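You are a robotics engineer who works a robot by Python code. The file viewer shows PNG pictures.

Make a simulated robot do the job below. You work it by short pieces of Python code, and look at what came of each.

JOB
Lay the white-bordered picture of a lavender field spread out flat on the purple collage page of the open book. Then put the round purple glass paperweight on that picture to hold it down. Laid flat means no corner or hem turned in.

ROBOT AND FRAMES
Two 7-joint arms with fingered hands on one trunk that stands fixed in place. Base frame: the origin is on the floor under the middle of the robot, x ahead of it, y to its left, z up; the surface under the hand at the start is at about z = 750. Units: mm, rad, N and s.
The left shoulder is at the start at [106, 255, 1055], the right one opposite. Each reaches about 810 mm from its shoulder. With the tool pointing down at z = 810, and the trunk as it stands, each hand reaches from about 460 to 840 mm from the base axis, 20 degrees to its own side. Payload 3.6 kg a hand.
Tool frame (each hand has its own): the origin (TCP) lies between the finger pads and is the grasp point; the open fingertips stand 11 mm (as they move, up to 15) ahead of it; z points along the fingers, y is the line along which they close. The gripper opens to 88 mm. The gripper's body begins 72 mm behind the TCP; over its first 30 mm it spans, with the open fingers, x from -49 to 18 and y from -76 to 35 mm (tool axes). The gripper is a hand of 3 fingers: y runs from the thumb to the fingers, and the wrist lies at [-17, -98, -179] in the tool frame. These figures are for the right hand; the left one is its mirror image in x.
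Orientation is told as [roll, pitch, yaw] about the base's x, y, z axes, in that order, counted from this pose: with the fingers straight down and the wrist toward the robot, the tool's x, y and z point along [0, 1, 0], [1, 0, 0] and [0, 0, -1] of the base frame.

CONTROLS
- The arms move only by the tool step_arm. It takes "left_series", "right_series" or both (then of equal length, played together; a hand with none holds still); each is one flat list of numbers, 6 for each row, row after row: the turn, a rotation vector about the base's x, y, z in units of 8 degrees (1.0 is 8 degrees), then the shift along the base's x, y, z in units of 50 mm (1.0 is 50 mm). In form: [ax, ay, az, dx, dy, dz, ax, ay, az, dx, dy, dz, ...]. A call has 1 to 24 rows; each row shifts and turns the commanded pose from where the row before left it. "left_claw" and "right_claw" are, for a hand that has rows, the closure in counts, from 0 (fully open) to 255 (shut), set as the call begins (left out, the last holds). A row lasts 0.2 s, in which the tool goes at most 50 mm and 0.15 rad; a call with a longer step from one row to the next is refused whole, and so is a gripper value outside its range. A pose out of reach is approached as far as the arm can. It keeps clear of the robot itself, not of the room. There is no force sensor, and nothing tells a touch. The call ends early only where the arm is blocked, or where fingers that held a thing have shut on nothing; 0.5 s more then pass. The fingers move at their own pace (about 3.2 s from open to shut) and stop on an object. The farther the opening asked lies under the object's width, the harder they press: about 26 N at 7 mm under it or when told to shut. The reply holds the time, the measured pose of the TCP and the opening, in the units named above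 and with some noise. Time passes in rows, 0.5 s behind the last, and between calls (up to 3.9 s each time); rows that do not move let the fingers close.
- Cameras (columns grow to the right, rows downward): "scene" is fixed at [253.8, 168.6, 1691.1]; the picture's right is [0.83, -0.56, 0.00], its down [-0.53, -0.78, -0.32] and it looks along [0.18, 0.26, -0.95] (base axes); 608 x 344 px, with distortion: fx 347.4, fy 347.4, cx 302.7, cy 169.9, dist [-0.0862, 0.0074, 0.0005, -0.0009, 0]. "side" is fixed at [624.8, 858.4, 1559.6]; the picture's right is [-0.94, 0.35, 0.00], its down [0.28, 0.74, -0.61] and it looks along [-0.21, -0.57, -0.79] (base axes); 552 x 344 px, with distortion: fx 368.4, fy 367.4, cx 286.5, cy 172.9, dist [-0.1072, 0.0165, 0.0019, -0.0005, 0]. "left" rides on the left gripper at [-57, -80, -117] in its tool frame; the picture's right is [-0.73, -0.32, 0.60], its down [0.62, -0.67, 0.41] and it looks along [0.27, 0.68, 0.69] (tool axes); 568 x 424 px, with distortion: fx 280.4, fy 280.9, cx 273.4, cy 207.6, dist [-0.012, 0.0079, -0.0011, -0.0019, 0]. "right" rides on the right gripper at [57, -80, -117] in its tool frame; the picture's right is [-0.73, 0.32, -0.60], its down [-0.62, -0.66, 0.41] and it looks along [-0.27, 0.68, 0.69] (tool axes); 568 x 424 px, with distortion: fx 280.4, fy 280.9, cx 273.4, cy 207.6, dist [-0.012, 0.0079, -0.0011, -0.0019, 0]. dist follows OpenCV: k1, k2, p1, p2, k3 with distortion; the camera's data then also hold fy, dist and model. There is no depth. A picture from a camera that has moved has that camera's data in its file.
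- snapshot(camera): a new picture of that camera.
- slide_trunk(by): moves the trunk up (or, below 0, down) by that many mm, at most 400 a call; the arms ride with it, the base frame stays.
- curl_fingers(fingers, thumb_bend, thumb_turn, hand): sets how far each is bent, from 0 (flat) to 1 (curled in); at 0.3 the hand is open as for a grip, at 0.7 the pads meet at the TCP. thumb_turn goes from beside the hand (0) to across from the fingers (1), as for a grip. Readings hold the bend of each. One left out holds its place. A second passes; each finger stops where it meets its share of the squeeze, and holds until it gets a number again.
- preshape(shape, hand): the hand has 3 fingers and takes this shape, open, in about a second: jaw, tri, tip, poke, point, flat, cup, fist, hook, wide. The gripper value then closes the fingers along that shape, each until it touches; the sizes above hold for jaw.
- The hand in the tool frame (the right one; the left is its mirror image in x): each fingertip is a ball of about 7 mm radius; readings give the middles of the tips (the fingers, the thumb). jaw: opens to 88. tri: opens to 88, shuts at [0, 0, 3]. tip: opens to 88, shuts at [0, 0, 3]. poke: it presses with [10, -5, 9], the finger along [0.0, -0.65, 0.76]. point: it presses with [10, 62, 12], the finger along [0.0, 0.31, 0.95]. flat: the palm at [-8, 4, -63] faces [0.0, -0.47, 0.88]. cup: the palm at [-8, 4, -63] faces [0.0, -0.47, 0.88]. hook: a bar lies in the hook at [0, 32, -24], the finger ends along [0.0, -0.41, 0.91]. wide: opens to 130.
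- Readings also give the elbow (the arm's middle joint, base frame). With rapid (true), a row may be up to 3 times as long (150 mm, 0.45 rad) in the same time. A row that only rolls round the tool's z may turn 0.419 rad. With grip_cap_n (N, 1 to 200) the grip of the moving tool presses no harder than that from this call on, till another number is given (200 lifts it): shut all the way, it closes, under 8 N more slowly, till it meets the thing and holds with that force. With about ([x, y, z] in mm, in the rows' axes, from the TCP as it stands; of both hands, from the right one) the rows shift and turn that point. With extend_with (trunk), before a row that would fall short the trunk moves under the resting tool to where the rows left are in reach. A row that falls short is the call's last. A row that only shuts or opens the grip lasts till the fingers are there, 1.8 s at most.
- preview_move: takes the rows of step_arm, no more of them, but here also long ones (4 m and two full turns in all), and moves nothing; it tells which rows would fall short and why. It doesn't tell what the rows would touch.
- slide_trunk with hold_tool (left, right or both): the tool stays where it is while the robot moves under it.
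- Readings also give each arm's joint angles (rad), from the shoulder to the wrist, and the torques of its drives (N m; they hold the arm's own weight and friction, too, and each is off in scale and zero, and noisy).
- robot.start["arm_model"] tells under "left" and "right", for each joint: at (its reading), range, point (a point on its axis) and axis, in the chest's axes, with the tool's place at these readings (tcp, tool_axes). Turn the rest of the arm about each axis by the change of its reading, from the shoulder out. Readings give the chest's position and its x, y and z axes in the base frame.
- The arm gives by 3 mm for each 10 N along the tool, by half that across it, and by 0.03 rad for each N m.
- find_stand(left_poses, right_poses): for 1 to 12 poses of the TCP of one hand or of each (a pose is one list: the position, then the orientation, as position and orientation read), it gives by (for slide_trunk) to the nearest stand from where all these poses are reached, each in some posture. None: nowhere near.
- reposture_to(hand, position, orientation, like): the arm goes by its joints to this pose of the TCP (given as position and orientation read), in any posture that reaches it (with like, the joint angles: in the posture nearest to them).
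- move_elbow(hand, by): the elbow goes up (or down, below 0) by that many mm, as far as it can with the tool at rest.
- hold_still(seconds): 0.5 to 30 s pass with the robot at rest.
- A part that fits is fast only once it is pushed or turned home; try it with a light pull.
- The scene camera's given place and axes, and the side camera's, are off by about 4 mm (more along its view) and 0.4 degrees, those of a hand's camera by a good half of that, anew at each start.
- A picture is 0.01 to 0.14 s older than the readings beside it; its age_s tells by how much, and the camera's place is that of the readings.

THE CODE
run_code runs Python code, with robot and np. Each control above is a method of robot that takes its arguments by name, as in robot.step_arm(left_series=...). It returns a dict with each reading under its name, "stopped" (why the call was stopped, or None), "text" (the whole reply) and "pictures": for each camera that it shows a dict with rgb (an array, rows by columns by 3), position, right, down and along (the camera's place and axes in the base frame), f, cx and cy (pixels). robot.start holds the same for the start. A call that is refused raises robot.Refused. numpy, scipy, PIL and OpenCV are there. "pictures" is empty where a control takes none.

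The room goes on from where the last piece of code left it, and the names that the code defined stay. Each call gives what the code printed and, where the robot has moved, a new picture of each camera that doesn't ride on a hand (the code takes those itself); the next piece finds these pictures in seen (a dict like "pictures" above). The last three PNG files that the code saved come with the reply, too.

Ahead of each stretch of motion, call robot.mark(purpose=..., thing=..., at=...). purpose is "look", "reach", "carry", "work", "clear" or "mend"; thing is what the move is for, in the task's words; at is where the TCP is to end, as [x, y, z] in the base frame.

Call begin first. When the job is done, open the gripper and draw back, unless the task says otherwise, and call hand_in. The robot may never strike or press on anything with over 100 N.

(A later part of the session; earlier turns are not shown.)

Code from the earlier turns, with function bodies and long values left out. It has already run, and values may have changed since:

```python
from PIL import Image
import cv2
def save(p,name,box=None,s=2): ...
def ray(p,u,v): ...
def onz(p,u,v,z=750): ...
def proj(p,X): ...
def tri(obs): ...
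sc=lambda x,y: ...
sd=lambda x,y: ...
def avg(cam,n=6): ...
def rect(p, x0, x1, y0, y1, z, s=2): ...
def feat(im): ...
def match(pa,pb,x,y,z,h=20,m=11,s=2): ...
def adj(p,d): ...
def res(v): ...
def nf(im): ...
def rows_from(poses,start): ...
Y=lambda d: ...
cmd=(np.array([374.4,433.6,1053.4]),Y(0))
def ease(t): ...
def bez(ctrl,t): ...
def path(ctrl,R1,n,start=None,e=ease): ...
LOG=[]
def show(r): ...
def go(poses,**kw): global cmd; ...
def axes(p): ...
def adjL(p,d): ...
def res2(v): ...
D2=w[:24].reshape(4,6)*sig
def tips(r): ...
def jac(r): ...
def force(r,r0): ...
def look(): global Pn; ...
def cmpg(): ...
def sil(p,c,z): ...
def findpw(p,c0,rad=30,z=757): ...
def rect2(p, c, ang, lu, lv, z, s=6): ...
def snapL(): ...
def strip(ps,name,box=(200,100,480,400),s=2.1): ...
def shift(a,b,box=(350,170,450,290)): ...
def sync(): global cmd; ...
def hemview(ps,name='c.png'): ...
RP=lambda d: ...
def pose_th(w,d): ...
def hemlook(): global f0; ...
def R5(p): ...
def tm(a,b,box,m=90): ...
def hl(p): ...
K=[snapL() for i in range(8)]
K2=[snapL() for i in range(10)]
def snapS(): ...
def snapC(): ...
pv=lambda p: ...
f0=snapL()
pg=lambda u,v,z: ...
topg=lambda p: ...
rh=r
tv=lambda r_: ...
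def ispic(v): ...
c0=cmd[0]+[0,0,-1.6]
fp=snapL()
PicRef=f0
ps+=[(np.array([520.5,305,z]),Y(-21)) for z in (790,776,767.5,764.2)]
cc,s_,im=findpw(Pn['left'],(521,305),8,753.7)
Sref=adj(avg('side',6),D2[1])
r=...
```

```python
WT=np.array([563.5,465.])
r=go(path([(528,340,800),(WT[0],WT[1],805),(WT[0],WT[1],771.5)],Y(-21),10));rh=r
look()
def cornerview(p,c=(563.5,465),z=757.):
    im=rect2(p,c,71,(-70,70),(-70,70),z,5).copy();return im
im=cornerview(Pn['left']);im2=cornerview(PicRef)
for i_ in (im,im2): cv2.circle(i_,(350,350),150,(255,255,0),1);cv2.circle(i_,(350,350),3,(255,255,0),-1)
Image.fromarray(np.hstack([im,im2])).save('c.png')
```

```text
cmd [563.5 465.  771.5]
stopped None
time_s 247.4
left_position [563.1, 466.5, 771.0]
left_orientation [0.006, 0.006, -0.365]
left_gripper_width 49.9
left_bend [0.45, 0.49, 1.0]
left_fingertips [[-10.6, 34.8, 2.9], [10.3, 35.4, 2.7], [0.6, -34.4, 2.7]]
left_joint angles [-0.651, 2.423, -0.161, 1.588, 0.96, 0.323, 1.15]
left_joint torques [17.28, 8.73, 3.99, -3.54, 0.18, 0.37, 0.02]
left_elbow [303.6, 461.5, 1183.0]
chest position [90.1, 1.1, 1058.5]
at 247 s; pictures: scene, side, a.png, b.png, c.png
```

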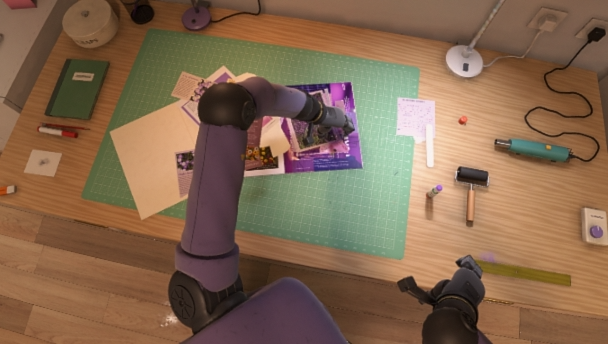

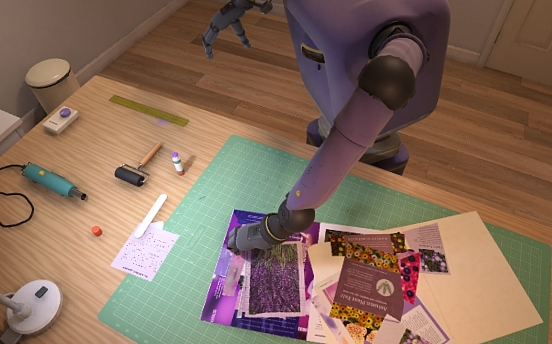

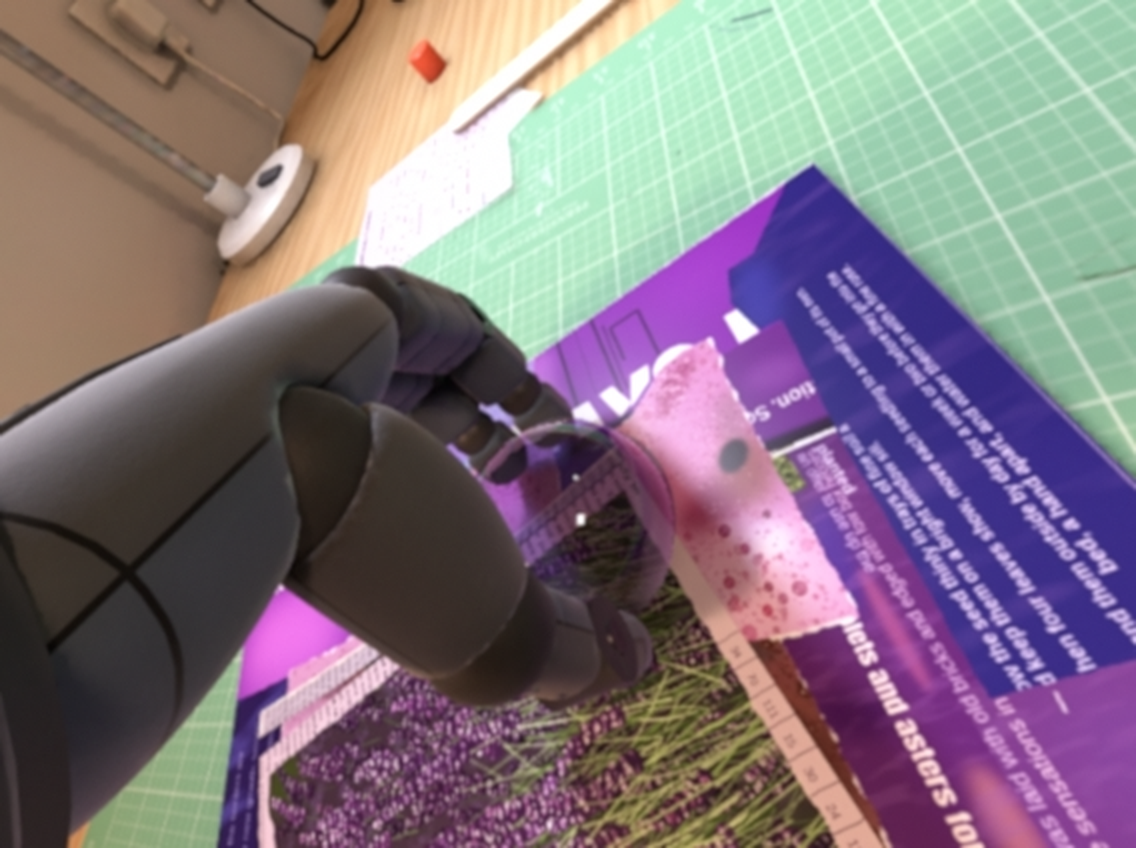

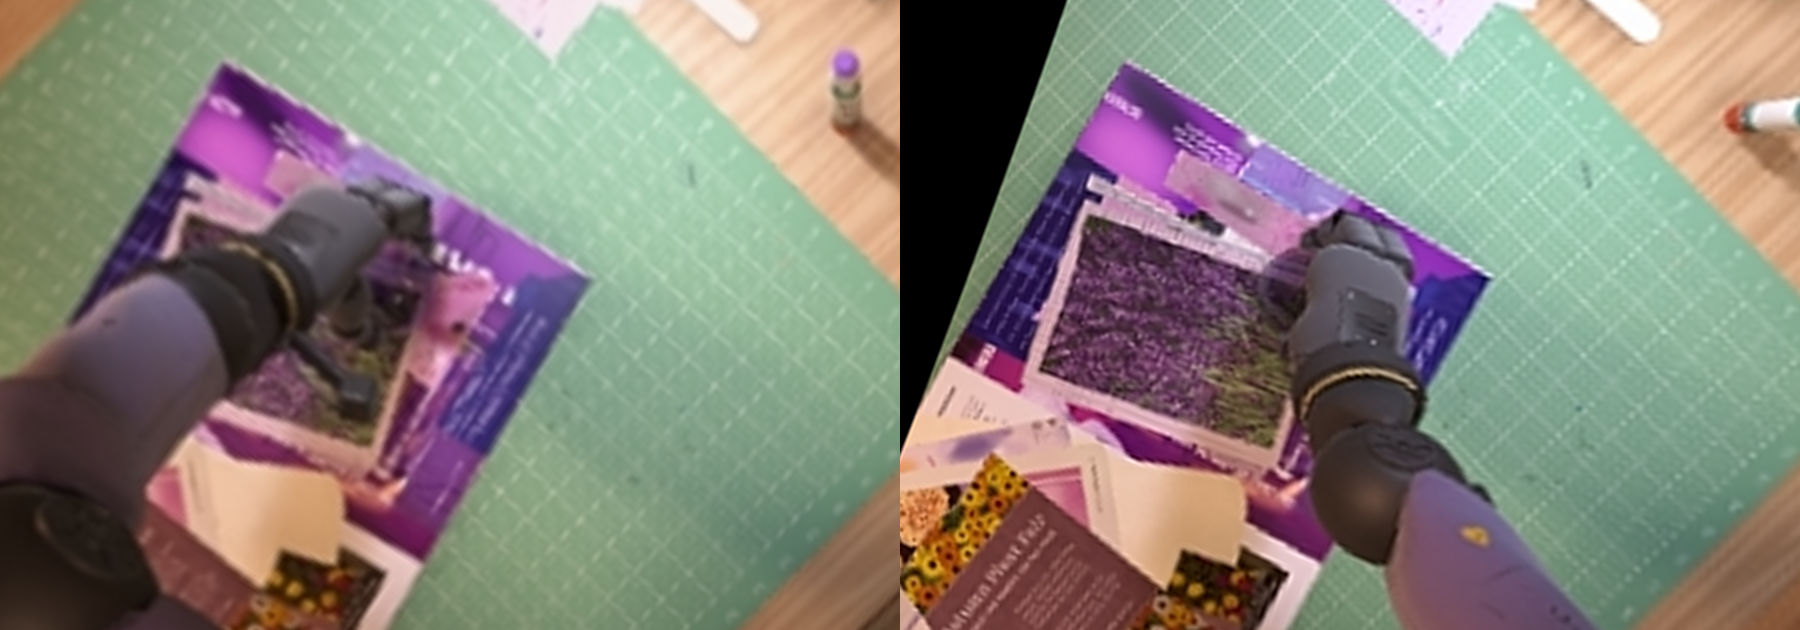

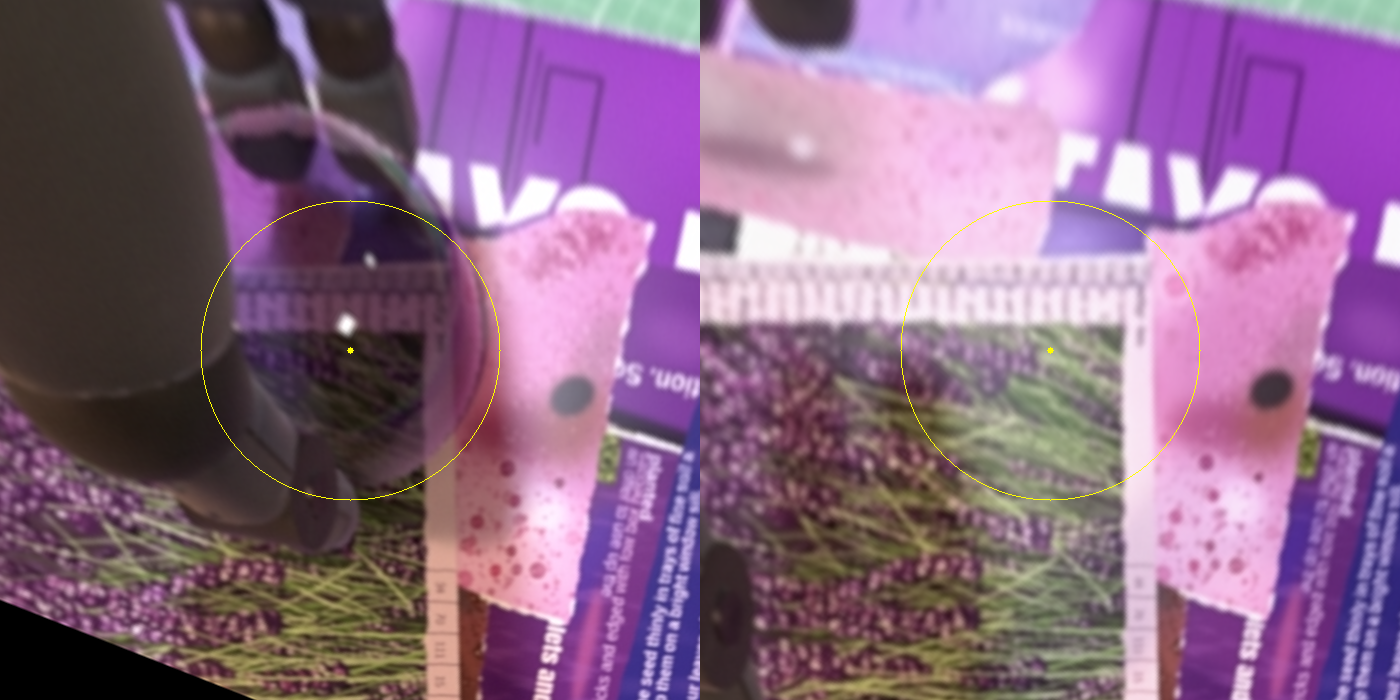

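```python
r=go(path([(563.4,464.,767.6)],Y(-21),2));print('F',force(r,rh))
T0=snapL();T1=snapL();print(T0.get('age_s'),T1.get('age_s'))
BOX=(150,368,285,424)
print(shift(Pn['left'],T0,BOX),shift(T0,T1,BOX))
im=cornerview(T0);cv2.circle(im,(350,350),150,(255,255,0),1)
Image.fromarray(im).save('c.png');save(T0,'a.png')
```

```text
cmd [563.4 464.  767.6]
stopped None
time_s 248.0
left_position [561.6, 465.4, 770.3]
left_orientation [0.005, 0.004, -0.364]
left_gripper_width 49.9
left_bend [0.45, 0.49, 1.0]
left_fingertips [[-10.6, 34.8, 2.9], [10.3, 35.4, 2.7], [0.6, -34.4, 2.7]]
left_joint angles [-0.656, 2.414, -0.15, 1.59, 0.962, 0.312, 1.141]
left_joint torques [14.47, 8.34, 3.41, -2.88, 0.02, 0.27, 0.01]
left_elbow [303.8, 464.9, 1177.7]
chest position [89.8, 0.9, 1058.6]
F [-1.4  0.6  6. ]
0.075 0.075
(-3.37, 0.32, 0.93) (0.49, -0.02, 0.93)
at 248 s; pictures: scene, side, c.png, a.png
```

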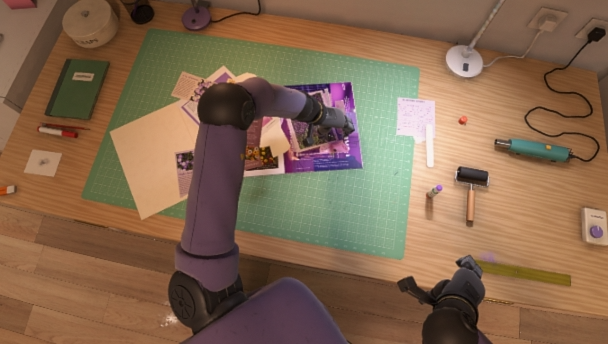

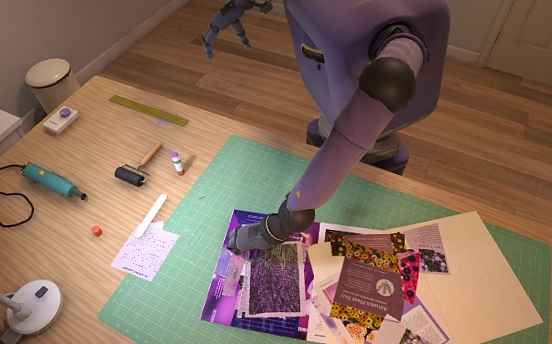

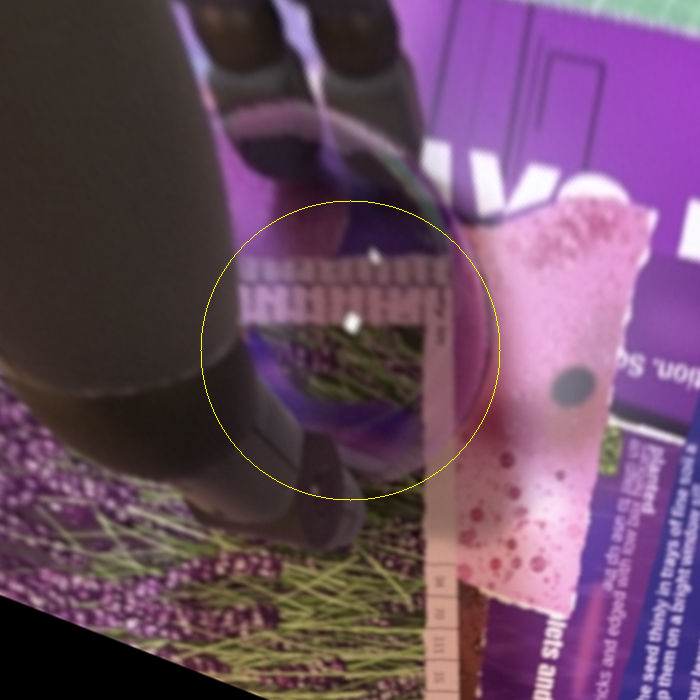

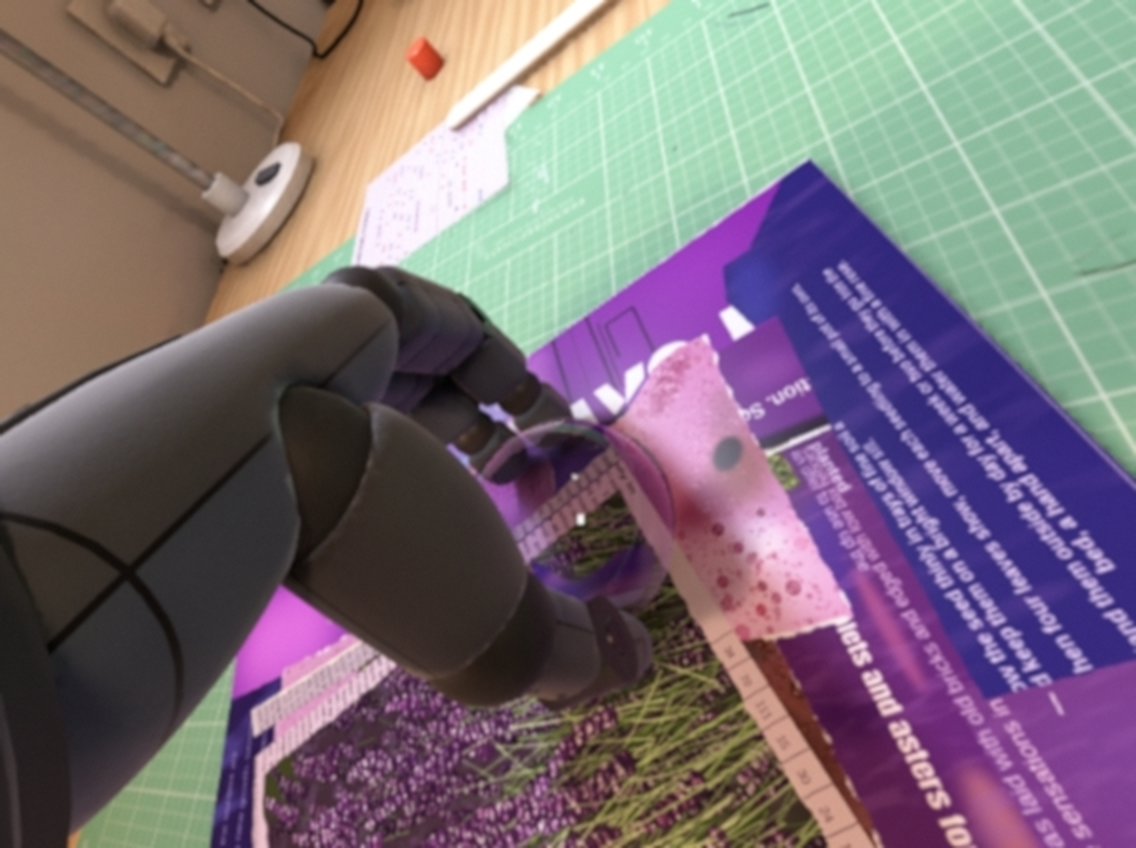

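```python
BOX=(150,368,286,424)
robot.mark(purpose='clear',thing='round purple glass paperweight',at=[566,463,772])
c0=cmd[0].copy()
ps=[(np.array([562.8,464,769.2]),cmd[1]),(np.array([562.8,464,769.3]),cmd[1]),(np.array([562.8,464,769.4]),cmd[1])]
ps+=path([(565.5,462.5,772.)],cmd[1],4,start=ps[-1])
r=go(ps,left_claw=0)
N=[];tt=[];tot=np.zeros(2);tr=[]
for i in range(14):
    q=robot.snapshot(camera='left');N.append(q['pictures']['left']);tt.append(q.get('time_s'))
    if i: tot=tot+shift(N[-2],N[-1],BOX)[:2]
    tr.append(tot.copy())
    if np.linalg.norm(tot)>20: break
    if i>=2 and N[-1].get('age_s')==N[-2].get('age_s')==N[-3].get('age_s'): break
k=min(4,len(tr)-1);sp=np.linalg.norm(tr[-1]-tr[-1-k])/2.2/(0.3*k)
caught=False
if sp>1.0:
    robot.mark(purpose='mend',thing='paperweight: creeps with the picture, take hold again',at=[570,459,769])
    dm=min(np.linalg.norm(tot)/2.2+sp*1.0,13)
    c1=np.array([563+0.75*dm,464-0.65*dm,769.])
    r=go(path([c1],cmd[1],2)+[(c1,cmd[1])]*7,left_claw=255);caught=True
for t_,x_,n_ in zip(tt,tr,N): print(t_,x_,n_.get('age_s'))
print('speed',sp,caught)
idx=np.linspace(0,len(N)-1,3).astype(int)
strip([N[i] for i in idx],'c.png',(180,140,440,424),2.2)
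T1=snapL();save(T1,'a.png')
```

```text
cmd [565.5 462.5 772. ]
stopped None
time_s 249.8
left_position [566.7, 464.7, 773.9]
left_orientation [0.004, 0.007, -0.366]
left_gripper_width 87.9
left_bend [0.3, 0.29, 0.97]
left_fingertips [[-10.0, 50.8, 3.7], [9.8, 50.2, 4.0], [0.4, -52.2, 0.8]]
left_joint angles [-0.644, 2.405, -0.136, 1.588, 0.883, 0.3, 1.213]
left_joint torques [15.89, 9.78, 3.35, -3.21, 0.11, 0.31, 0.04]
left_elbow [302.2, 466.1, 1180.2]
chest position [91.1, 0.8, 1058.2]
None [0. 0.] 0.079
None [ 0.2 -1.2] 0.105
None [ 0.1 -2.2] 0.098
None [ 0.4 -3.2] 0.104
None [ 0.6 -3.9] 0.096
None [ 0.5 -4.7] 0.099
None [ 0.7 -5.4] 0.091
None [ 0.8 -5.6] 0.084
None [ 0.8 -5.9] 0.076
None [ 0.9 -6. ] 0.102
None [ 1.1 -6.1] 0.095
None [ 0.9 -6. ] 0.101
None [ 0.9 -6. ] 0.083
None [ 0.9 -6. ] 0.099
speed 0.008469954460226446 False
at 254 s; pictures: scene, side, c.png, a.png
```

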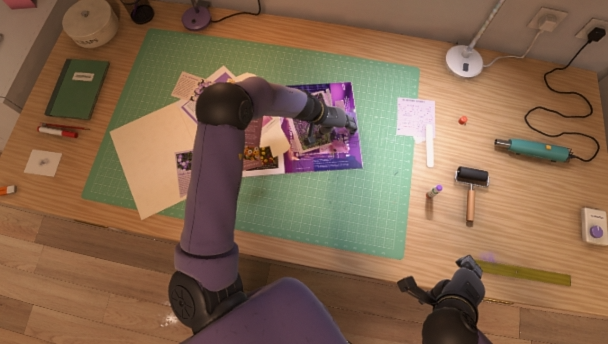

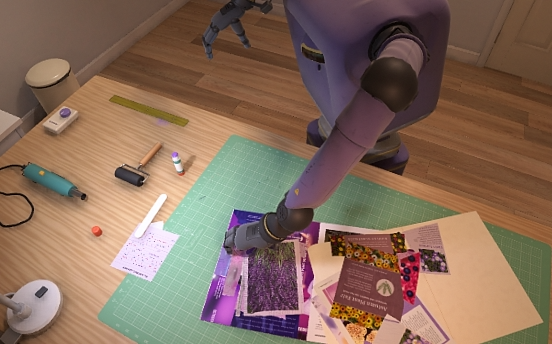

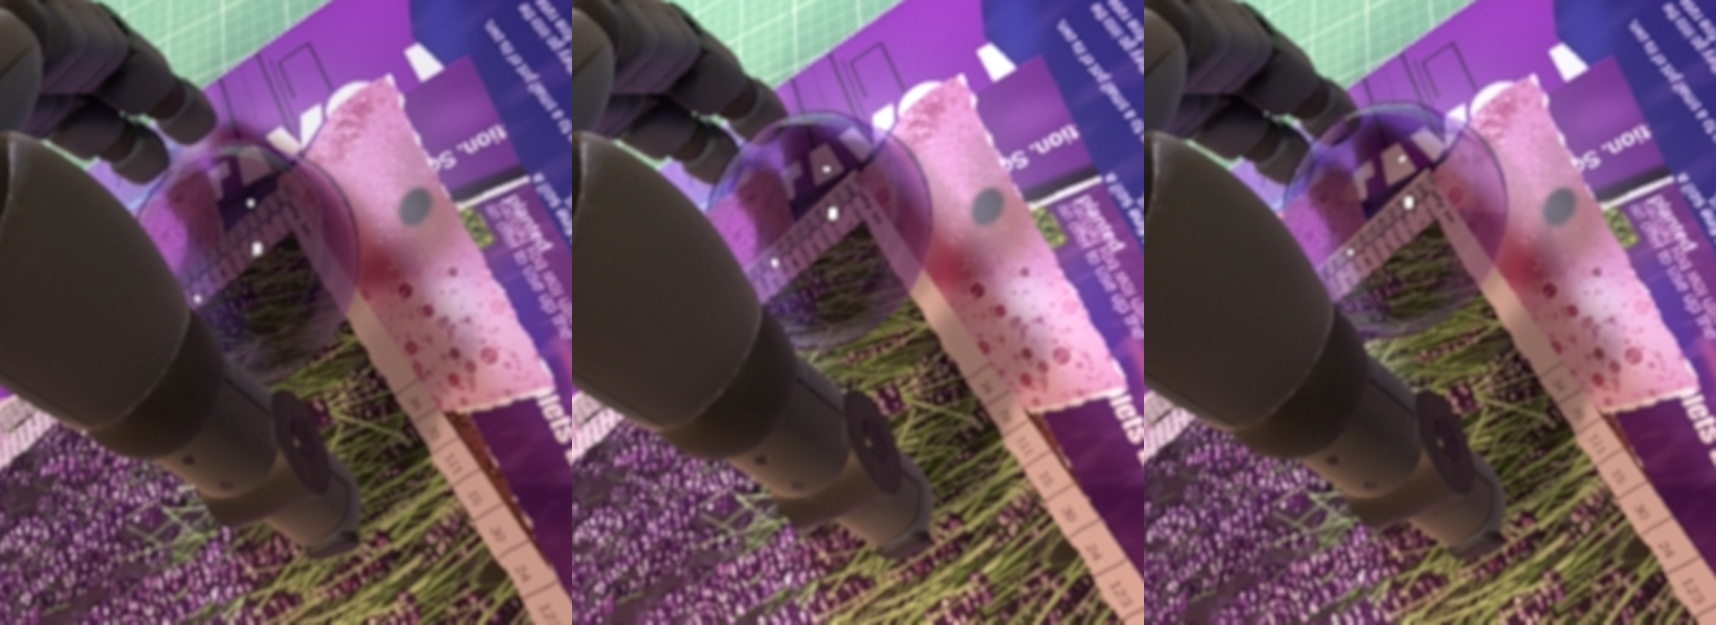

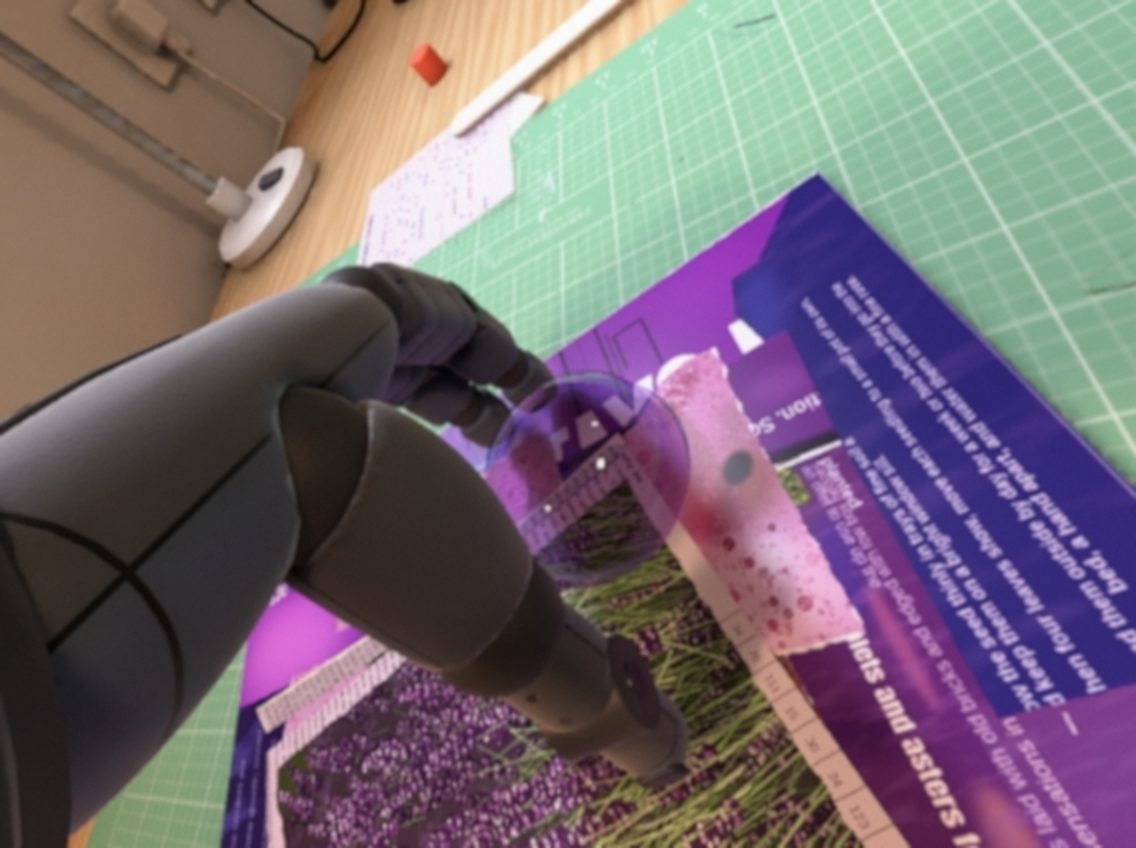

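```python
M1=snapL();M2=snapL();print(M1.get('age_s'),M2.get('age_s'),shift(T1,M2,BOX))
def spot(p,box=(275,215,330,275)):
    g=np.asarray(p['rgb'],np.float32).min(2)[box[1]:box[3],box[0]:box[2]];g=cv2.GaussianBlur(g,(0,0),1)-cv2.GaussianBlur(g,(0,0),4)
    y,x=np.unravel_index(g.argmax(),g.shape);w=np.clip(g[y-3:y+4,x-3:x+4],0,None)**2
    if w.shape!=(7,7): return np.array([x+box[0],y+box[1]],float)
    yy,xx=np.mgrid[-3:4,-3:4];return np.array([x+box[0]+(w*xx).sum()/w.sum(),y+box[1]+(w*yy).sum()/w.sum()])
print(spot(T0));print(np.array([spot(p) for p in N+[T1,M1,M2]]).T)
Image.fromarray(np.hstack([cornerview(T1,(573,455)),cornerview(M2,(573,455))])).save('c.png')
save(M2,'a.png',(200,150,400,330),5)
```

```text
0.081 0.097 (0.02, 0.03, 0.92)
[289.8 259.2]
[[296.4 297.1 297.2 297.2 297.7 297.6 298.1 298.9 299.  298.9 299.9 299.7
  299.7 299.7 299.8 300.3 299.7]
 [252.7 249.9 246.8 244.1 241.6 238.4 236.6 235.1 233.7 232.2 231.7 231.3
  231.3 231.4 231.1 230.6 230.5]]
at 259 s; pictures: c.png, a.png
```

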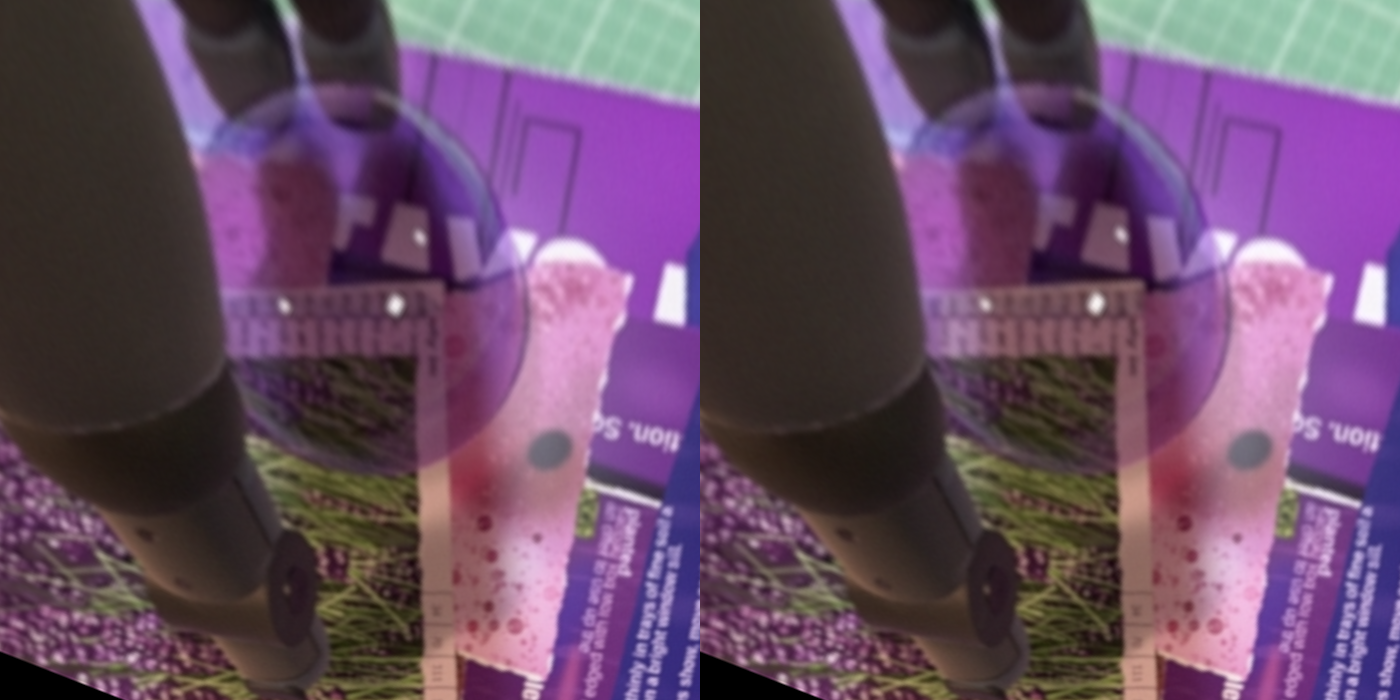

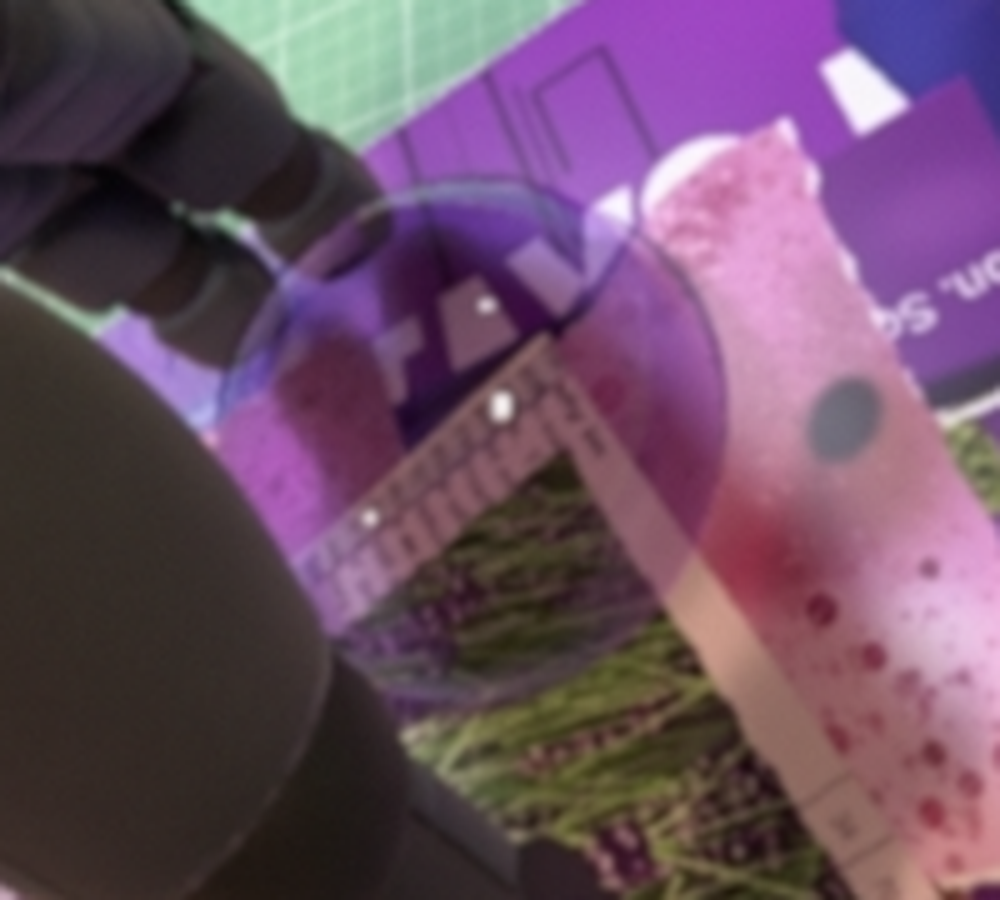

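```python
def hit(p,uv,z):
    d=p['along']+(uv[0]-p['cx'])/p['f']*p['right']+(uv[1]-p['cy'])/p['fy']*p['down']
    return p['position']+d*(z-p['position'][2])/d[2]
rT0=LOG[-2][1]
h0=hit(T0,spot(T0),789);off=h0[:2]-np.array(rT0['left_position'][:2]);print(off)
tp=tips(r);print(tp)
for p in N+[M2]:
    c=hit(M2,spot(p),789.5)[:2]-off
    print(c,np.linalg.norm(tp[:,:2]-c,axis=1))
print(np.linalg.norm(tips(rT0)[:,:2]-np.array(rT0['left_position'][:2]),axis=1))
M3=snapL();print(M3.get('age_s'),spot(M3),shift(M2,M3,BOX))
```

```text
[-17.5  -7.7]
[[610.5 437.2 769.8]
 [617.1 455.9 769.6]
 [518.1 483.8 773.5]]
[564.5 458.8] [50.8 52.6 52.7]
[565.1 457.6] [49.8 52.  53.8]
[566.  456.5] [48.5 51.  55.1]
[566.9 455.5] [47.3 50.2 56.4]
[567.5 454.6] [46.4 49.6 57.4]
[568.6 453.4] [44.9 48.5 58.9]
[569.  452.6] [44.3 48.2 59.6]
[569.1 451.8] [44.  48.2 60.1]
[569.5 451.3] [43.4 47.8 60.8]
[570.  450.8] [42.8 47.3 61.5]
[569.7 450.4] [42.9 47.7 61.5]
[569.9 450.2] [42.6 47.5 61.7]
[569.9 450.3] [42.7 47.5 61.7]
[569.9 450.3] [42.7 47.5 61.7]
[570.2 450. ] [42.3 47.2 62.1]
[36.4 36.9 34.4]
0.081 [300.4 230. ] (0.13, -0.07, 0.92)
at 263 s; pictures: none, as the robot has not moved
```

```python
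c1=cmd[0]+[7.5,-16,0]
robot.mark(purpose='clear',thing='round purple glass paperweight: fingers clear of it',at=list(map(float,c1)))
r=go(path([cmd[0]+[6,-7,0],c1],cmd[1],3))
N2=[]
for i in range(8):
    N2.append(snapL())
    if np.linalg.norm(spot(N2[-1],(270,225,315,275))-spot(N2[0],(270,225,315,275)))>16: break
print(np.array([spot(p,(270,225,315,275)) for p in N2]).T,[p.get('age_s') for p in N2],shift(N2[0],N2[-1],BOX))
Image.fromarray(np.hstack([cornerview(N2[0],(573,455),759),cornerview(N2[-1],(573,455),759)])).save('c.png')
```

```text
cmd [573.  446.5 772. ]
stopped None
time_s 264.1
left_position [572.9, 447.2, 774.2]
left_orientation [0.004, 0.007, -0.366]
left_gripper_width 87.9
left_bend [0.3, 0.29, 0.97]
left_fingertips [[-10.0, 50.8, 3.7], [9.8, 50.2, 4.0], [0.4, -52.2, 0.8]]
left_joint angles [-0.656, 2.423, -0.096, 1.606, 0.899, 0.258, 1.216]
left_joint torques [16.55, 8.06, 3.39, -3.08, 0.02, 0.32, 0.05]
left_elbow [303.7, 462.2, 1182.0]
chest position [91.1, 0.8, 1058.2]
[[290.5 290.2 290.6 290.1 290.6 290.1 290.6 290.2]
 [262.6 262.6 262.6 262.1 262.4 262.  262.1 262.1]] [0.087, 0.08, 0.092, 0.081, 0.094, 0.1, 0.092, 0.085] (-0.14, -0.15, 0.91)
at 266 s; pictures: scene, side, c.png
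```

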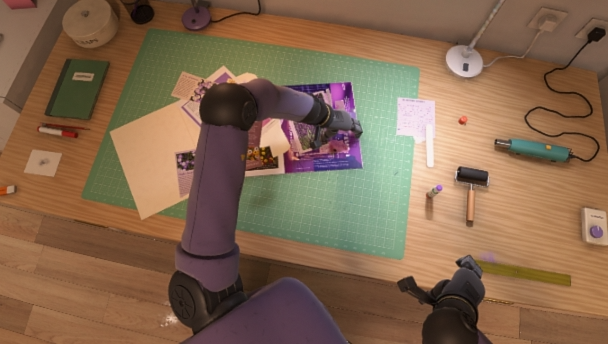

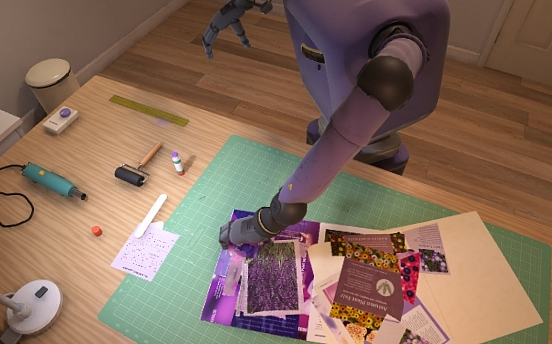

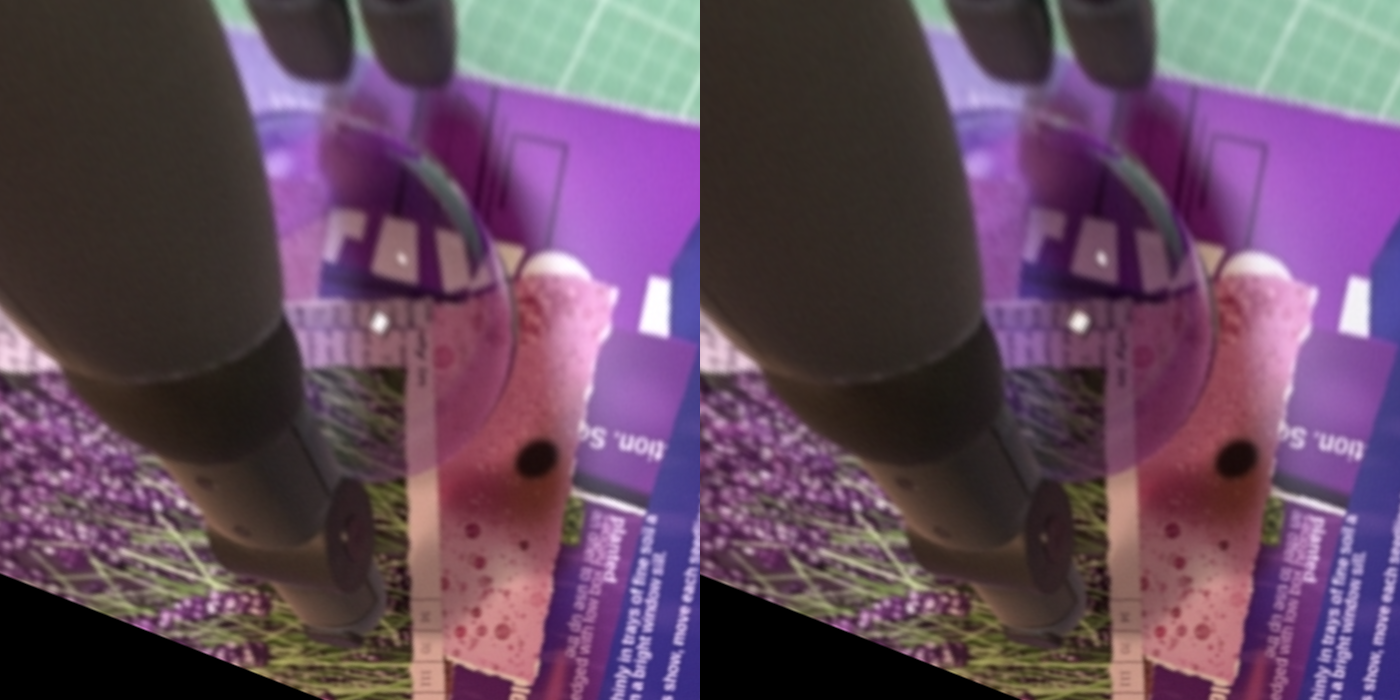

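```python
N3=[snapL()]
for k in range(3):
    q=robot.hold_still(seconds=6);N3.append(snapL());N3.append(snapL())
print(np.array([spot(p,(270,225,315,275)) for p in N3]).T,[p.get('age_s') for p in N3],shift(N2[0],N3[-1],BOX))
Image.fromarray(np.hstack([cornerview(N2[0],(573,455),759),cornerview(N3[-1],(573,455),759)])).save('c.png')
Image.fromarray(np.hstack([pv(Sref),pv(adj(avg('side',3),D2[1]))])).save('b.png')
for i,(c_,r_) in enumerate(LOG[:64]): print(i,r_['time_s'],np.round(topg(c_[0])),round(c_[0][2]),round(c_[1].as_euler('xyz',degrees=True)[2]),r_['left_gripper_width'],end=' | ')
```

```text
[[290.6 290.5 290.7 290.8 291.4 291.1 291.3]
 [261.8 261.  261.2 260.9 261.  260.5 260.5]] [0.078, 0.09, 0.095, 0.077, 0.093, 0.097, 0.103] (-0.2, 0.31, 0.94)
0 4.2 [-133.   88.] 785 -13 13.9 | 1 5.4 [-135.   86.] 767 -13 13.9 | 2 5.9 [-135.   86.] 765 -13 13.8 | 3 7.6 [-96.  63.] 765 -13 11.8 | 4 10.0 [-6.  9.] 765 -13 13.3 | 5 11.7 [ 45. -23.] 765 -11 13.5 | 6 13.3 [ 82. -49.] 765 -7 12.1 | 7 15.5 [13. -9.] 765 -10 12.9 | 8 17.4 [ 52. -32.] 764 -6 12.9 | 9 18.3 [ 49. -32.] 785 -6 13.8 | 10 21.4 [-219.  -62.] 812 -35 87.8 | 11 24.1 [-249.  -22.] 766 -38 87.8 | 12 25.7 [-248.  -22.] 766 -38 56.8 | 13 27.0 [-243.  -21.] 786 -38 38.9 | 14 29.5 [-248.  -24.] 764 -38 75.6 | 15 32.1 [-248.  -24.] 763 -38 48.5 | 16 33.4 [-248.  -24.] 777 -38 47.8 | 17 37.2 [-4.  4.] 768 -28 47.8 | 18 37.7 [-4.  4.] 767 -28 47.8 | 19 42.4 [ -27. -103.] 920 -28 81.5 | 20 54.9 [-9. 80.] 812 -28 81.5 | 21 61.6 [-5. 95.] 767 -28 81.5 | 22 65.1 [-5. 95.] 767 -28 48.2 | 23 66.6 [-5. 67.] 766 -27 47.1 | 24 67.9 [-5. 67.] 766 -27 60.3 | 25 80.5 [-5. 67.] 766 -27 48.3 | 26 82.2 [53. 73.] 766 -27 48.1 | 27 84.0 [53. 73.] 766 -27 65.0 | 28 92.6 [53. 73.] 766 -27 56.3 | 29 93.4 [53. 73.] 766 -27 56.3 | 30 94.7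 [53. 73.] 766 -27 65.2 | 31 135.6 [54. 72.] 765 -27 57.1 | 32 137.4 [54. 71.] 764 -26 47.9 | 33 138.5 [45. 73.] 786 -26 47.7 | 34 141.4 [-194.   75.] 764 -26 47.6 | 35 142.5 [-194.   75.] 761 -26 47.6 | 36 144.9 [-194.   75.] 807 -26 75.6 | 37 148.4 [10. 88.] 772 -12 11.8 | 38 149.3 [10. 88.] 766 -12 11.7 | 39 152.2 [ -0. -53.] 766 -8 11.8 | 40 154.3 [ -7. -16.] 772 -30 54.3 | 41 154.9 [ -7. -16.] 767 -30 54.3 | 42 155.5 [ -7. -16.] 766 -30 54.3 | 43 156.8 [-7. -7.] 766 -30 73.5 | 44 158.0 [-7. -3.] 767 -30 80.1 | 45 158.9 [-7.  1.] 767 -30 81.6 | 46 162.5 [-197.   75.] 808 -26 85.8 | 47 164.2 [-195.   75.] 764 -26 79.9 | 48 167.1 [-195.   75.] 764 -26 47.9 | 49 168.2 [-195.   75.] 778 -26 47.9 | 50 171.6 [ 20. -52.] 771 -22 47.9 | 51 172.1 [ 20. -52.] 768 -22 47.9 | 52 172.4 [ 20. -52.] 767 -22 47.9 | 53 173.3 [ 20. -52.] 767 -22 54.2 | 54 174.4 [ 20. -52.] 767 -22 64.0 | 55 195.0 [  -3. -158.] 925 -22 82.7 | 56 203.0 [52. 15.] 812 -15 82.7 | 57 205.0 [58. 11.] 768 -15 82.7 | 58 209.5 [58. 11.] 768 -15 52.4 | 59 210.6 [58. 11.] 784 -15 52.4 | 60 214.1 [-197.   63.] 767 -26 52.4 | 61 215.0 [-197.   63.] 765 -26 52.4 | 62 215.4 [-197.   63.] 764 -26 52.4 | 63 218.0 [-192.   71.] 815 -26 87.7 |
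at 292 s; pictures: scene, side, c.png, b.png
```

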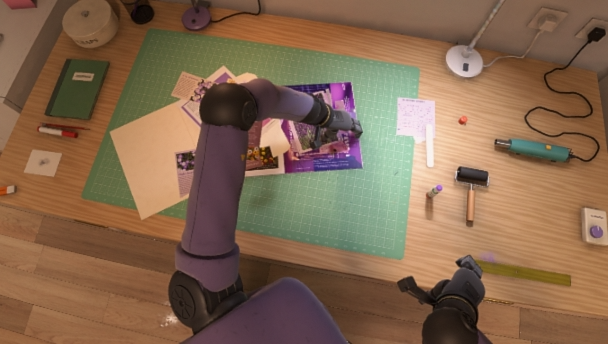

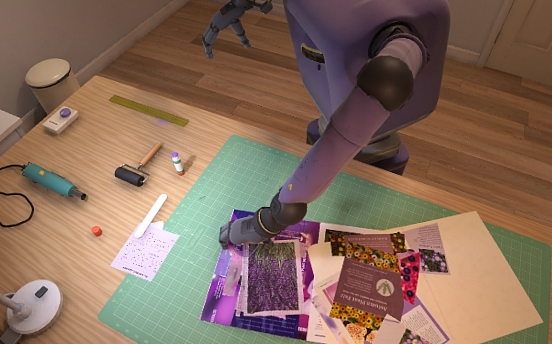

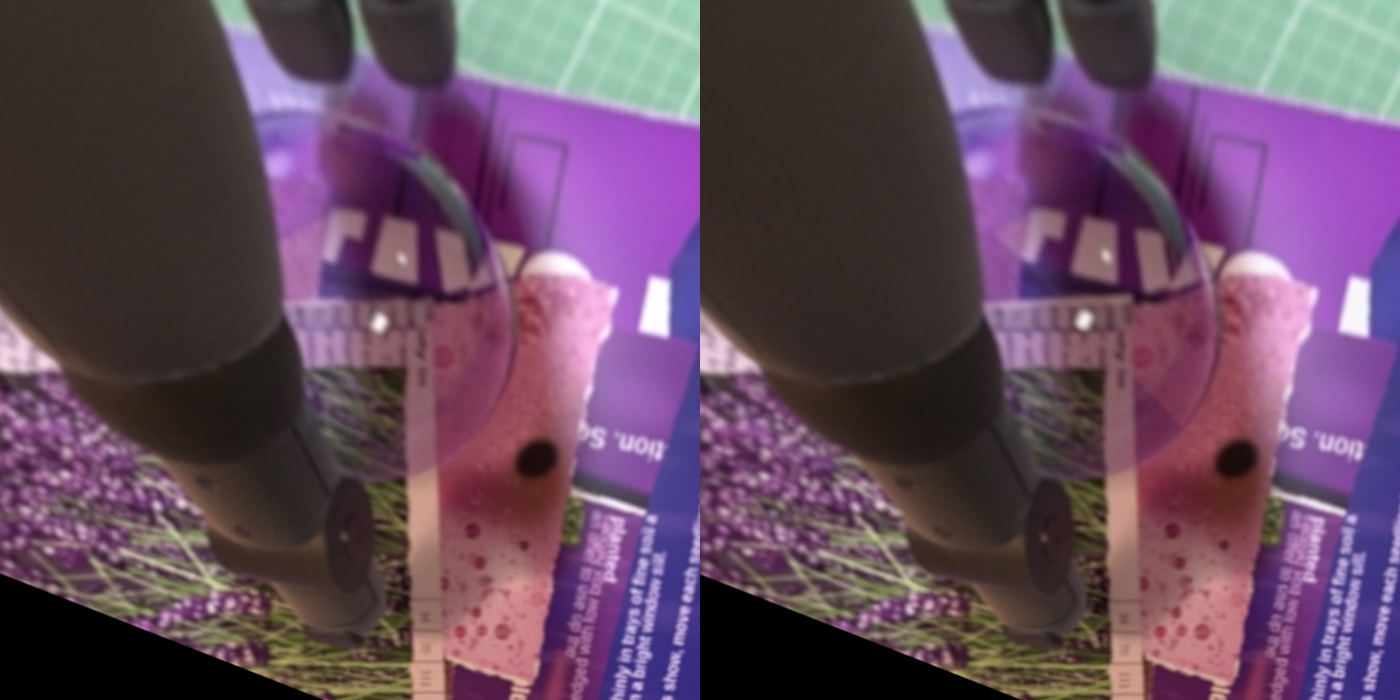

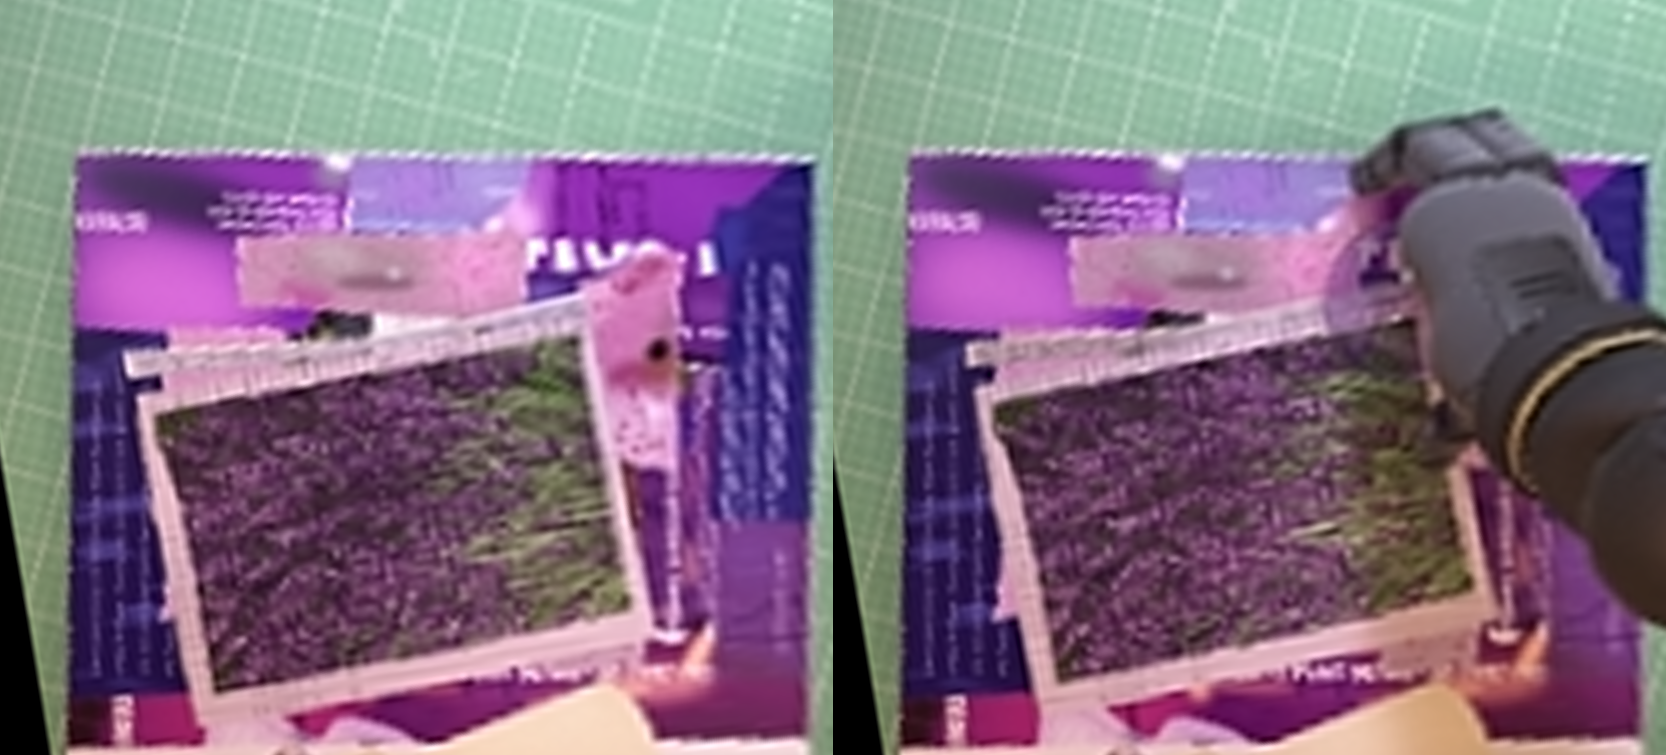

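```python
bx=(275,235,310,275)
for nm in ['K','K2']:
    L_=globals()[nm]
    print(nm,np.array([spot(p,bx) for p in L_]).T)
    print([shift(K[0],p,(330,130,430,220))[:2] for p in L_])
c_=pg(20,-52,0)
Image.fromarray(np.hstack([rect2(p,c_,68,(-55,55),(-55,65),757.5,5) for p in [K[0],K[-1],K2[-1]]])).save('c.png')
```

```text
K [[288.5 287.9 287.1 287.1 287.1 287.1 287.1 287.1]
 [256.9 256.4 255.8 255.2 255.5 255.3 255.2 255.2]]
[(0.0, 0.0), (-0.2, -0.14), (-0.39, -0.2), (-0.54, -0.32), (-0.93, -0.57), (-1.15, -0.7), (-1.39, -0.87), (-1.65, -1.04)]
K2 [[285.8 285.9 286.  285.8 286.  285.6 285.7 285.6 285.5 285.5]
 [256.7 256.8 256.8 256.8 257.1 257.  257.2 256.9 256.9 257.2]]
[(-10.96, -7.09), (-11.21, -7.17), (-11.54, -7.67), (-11.7, -7.76), (-12.21, -8.72), (-12.44, -8.6), (-12.14, -8.09), (4.55, -1.47), (-12.98, -8.51), (-11.83, 2.49)]
at 292 s; pictures: c.png
```

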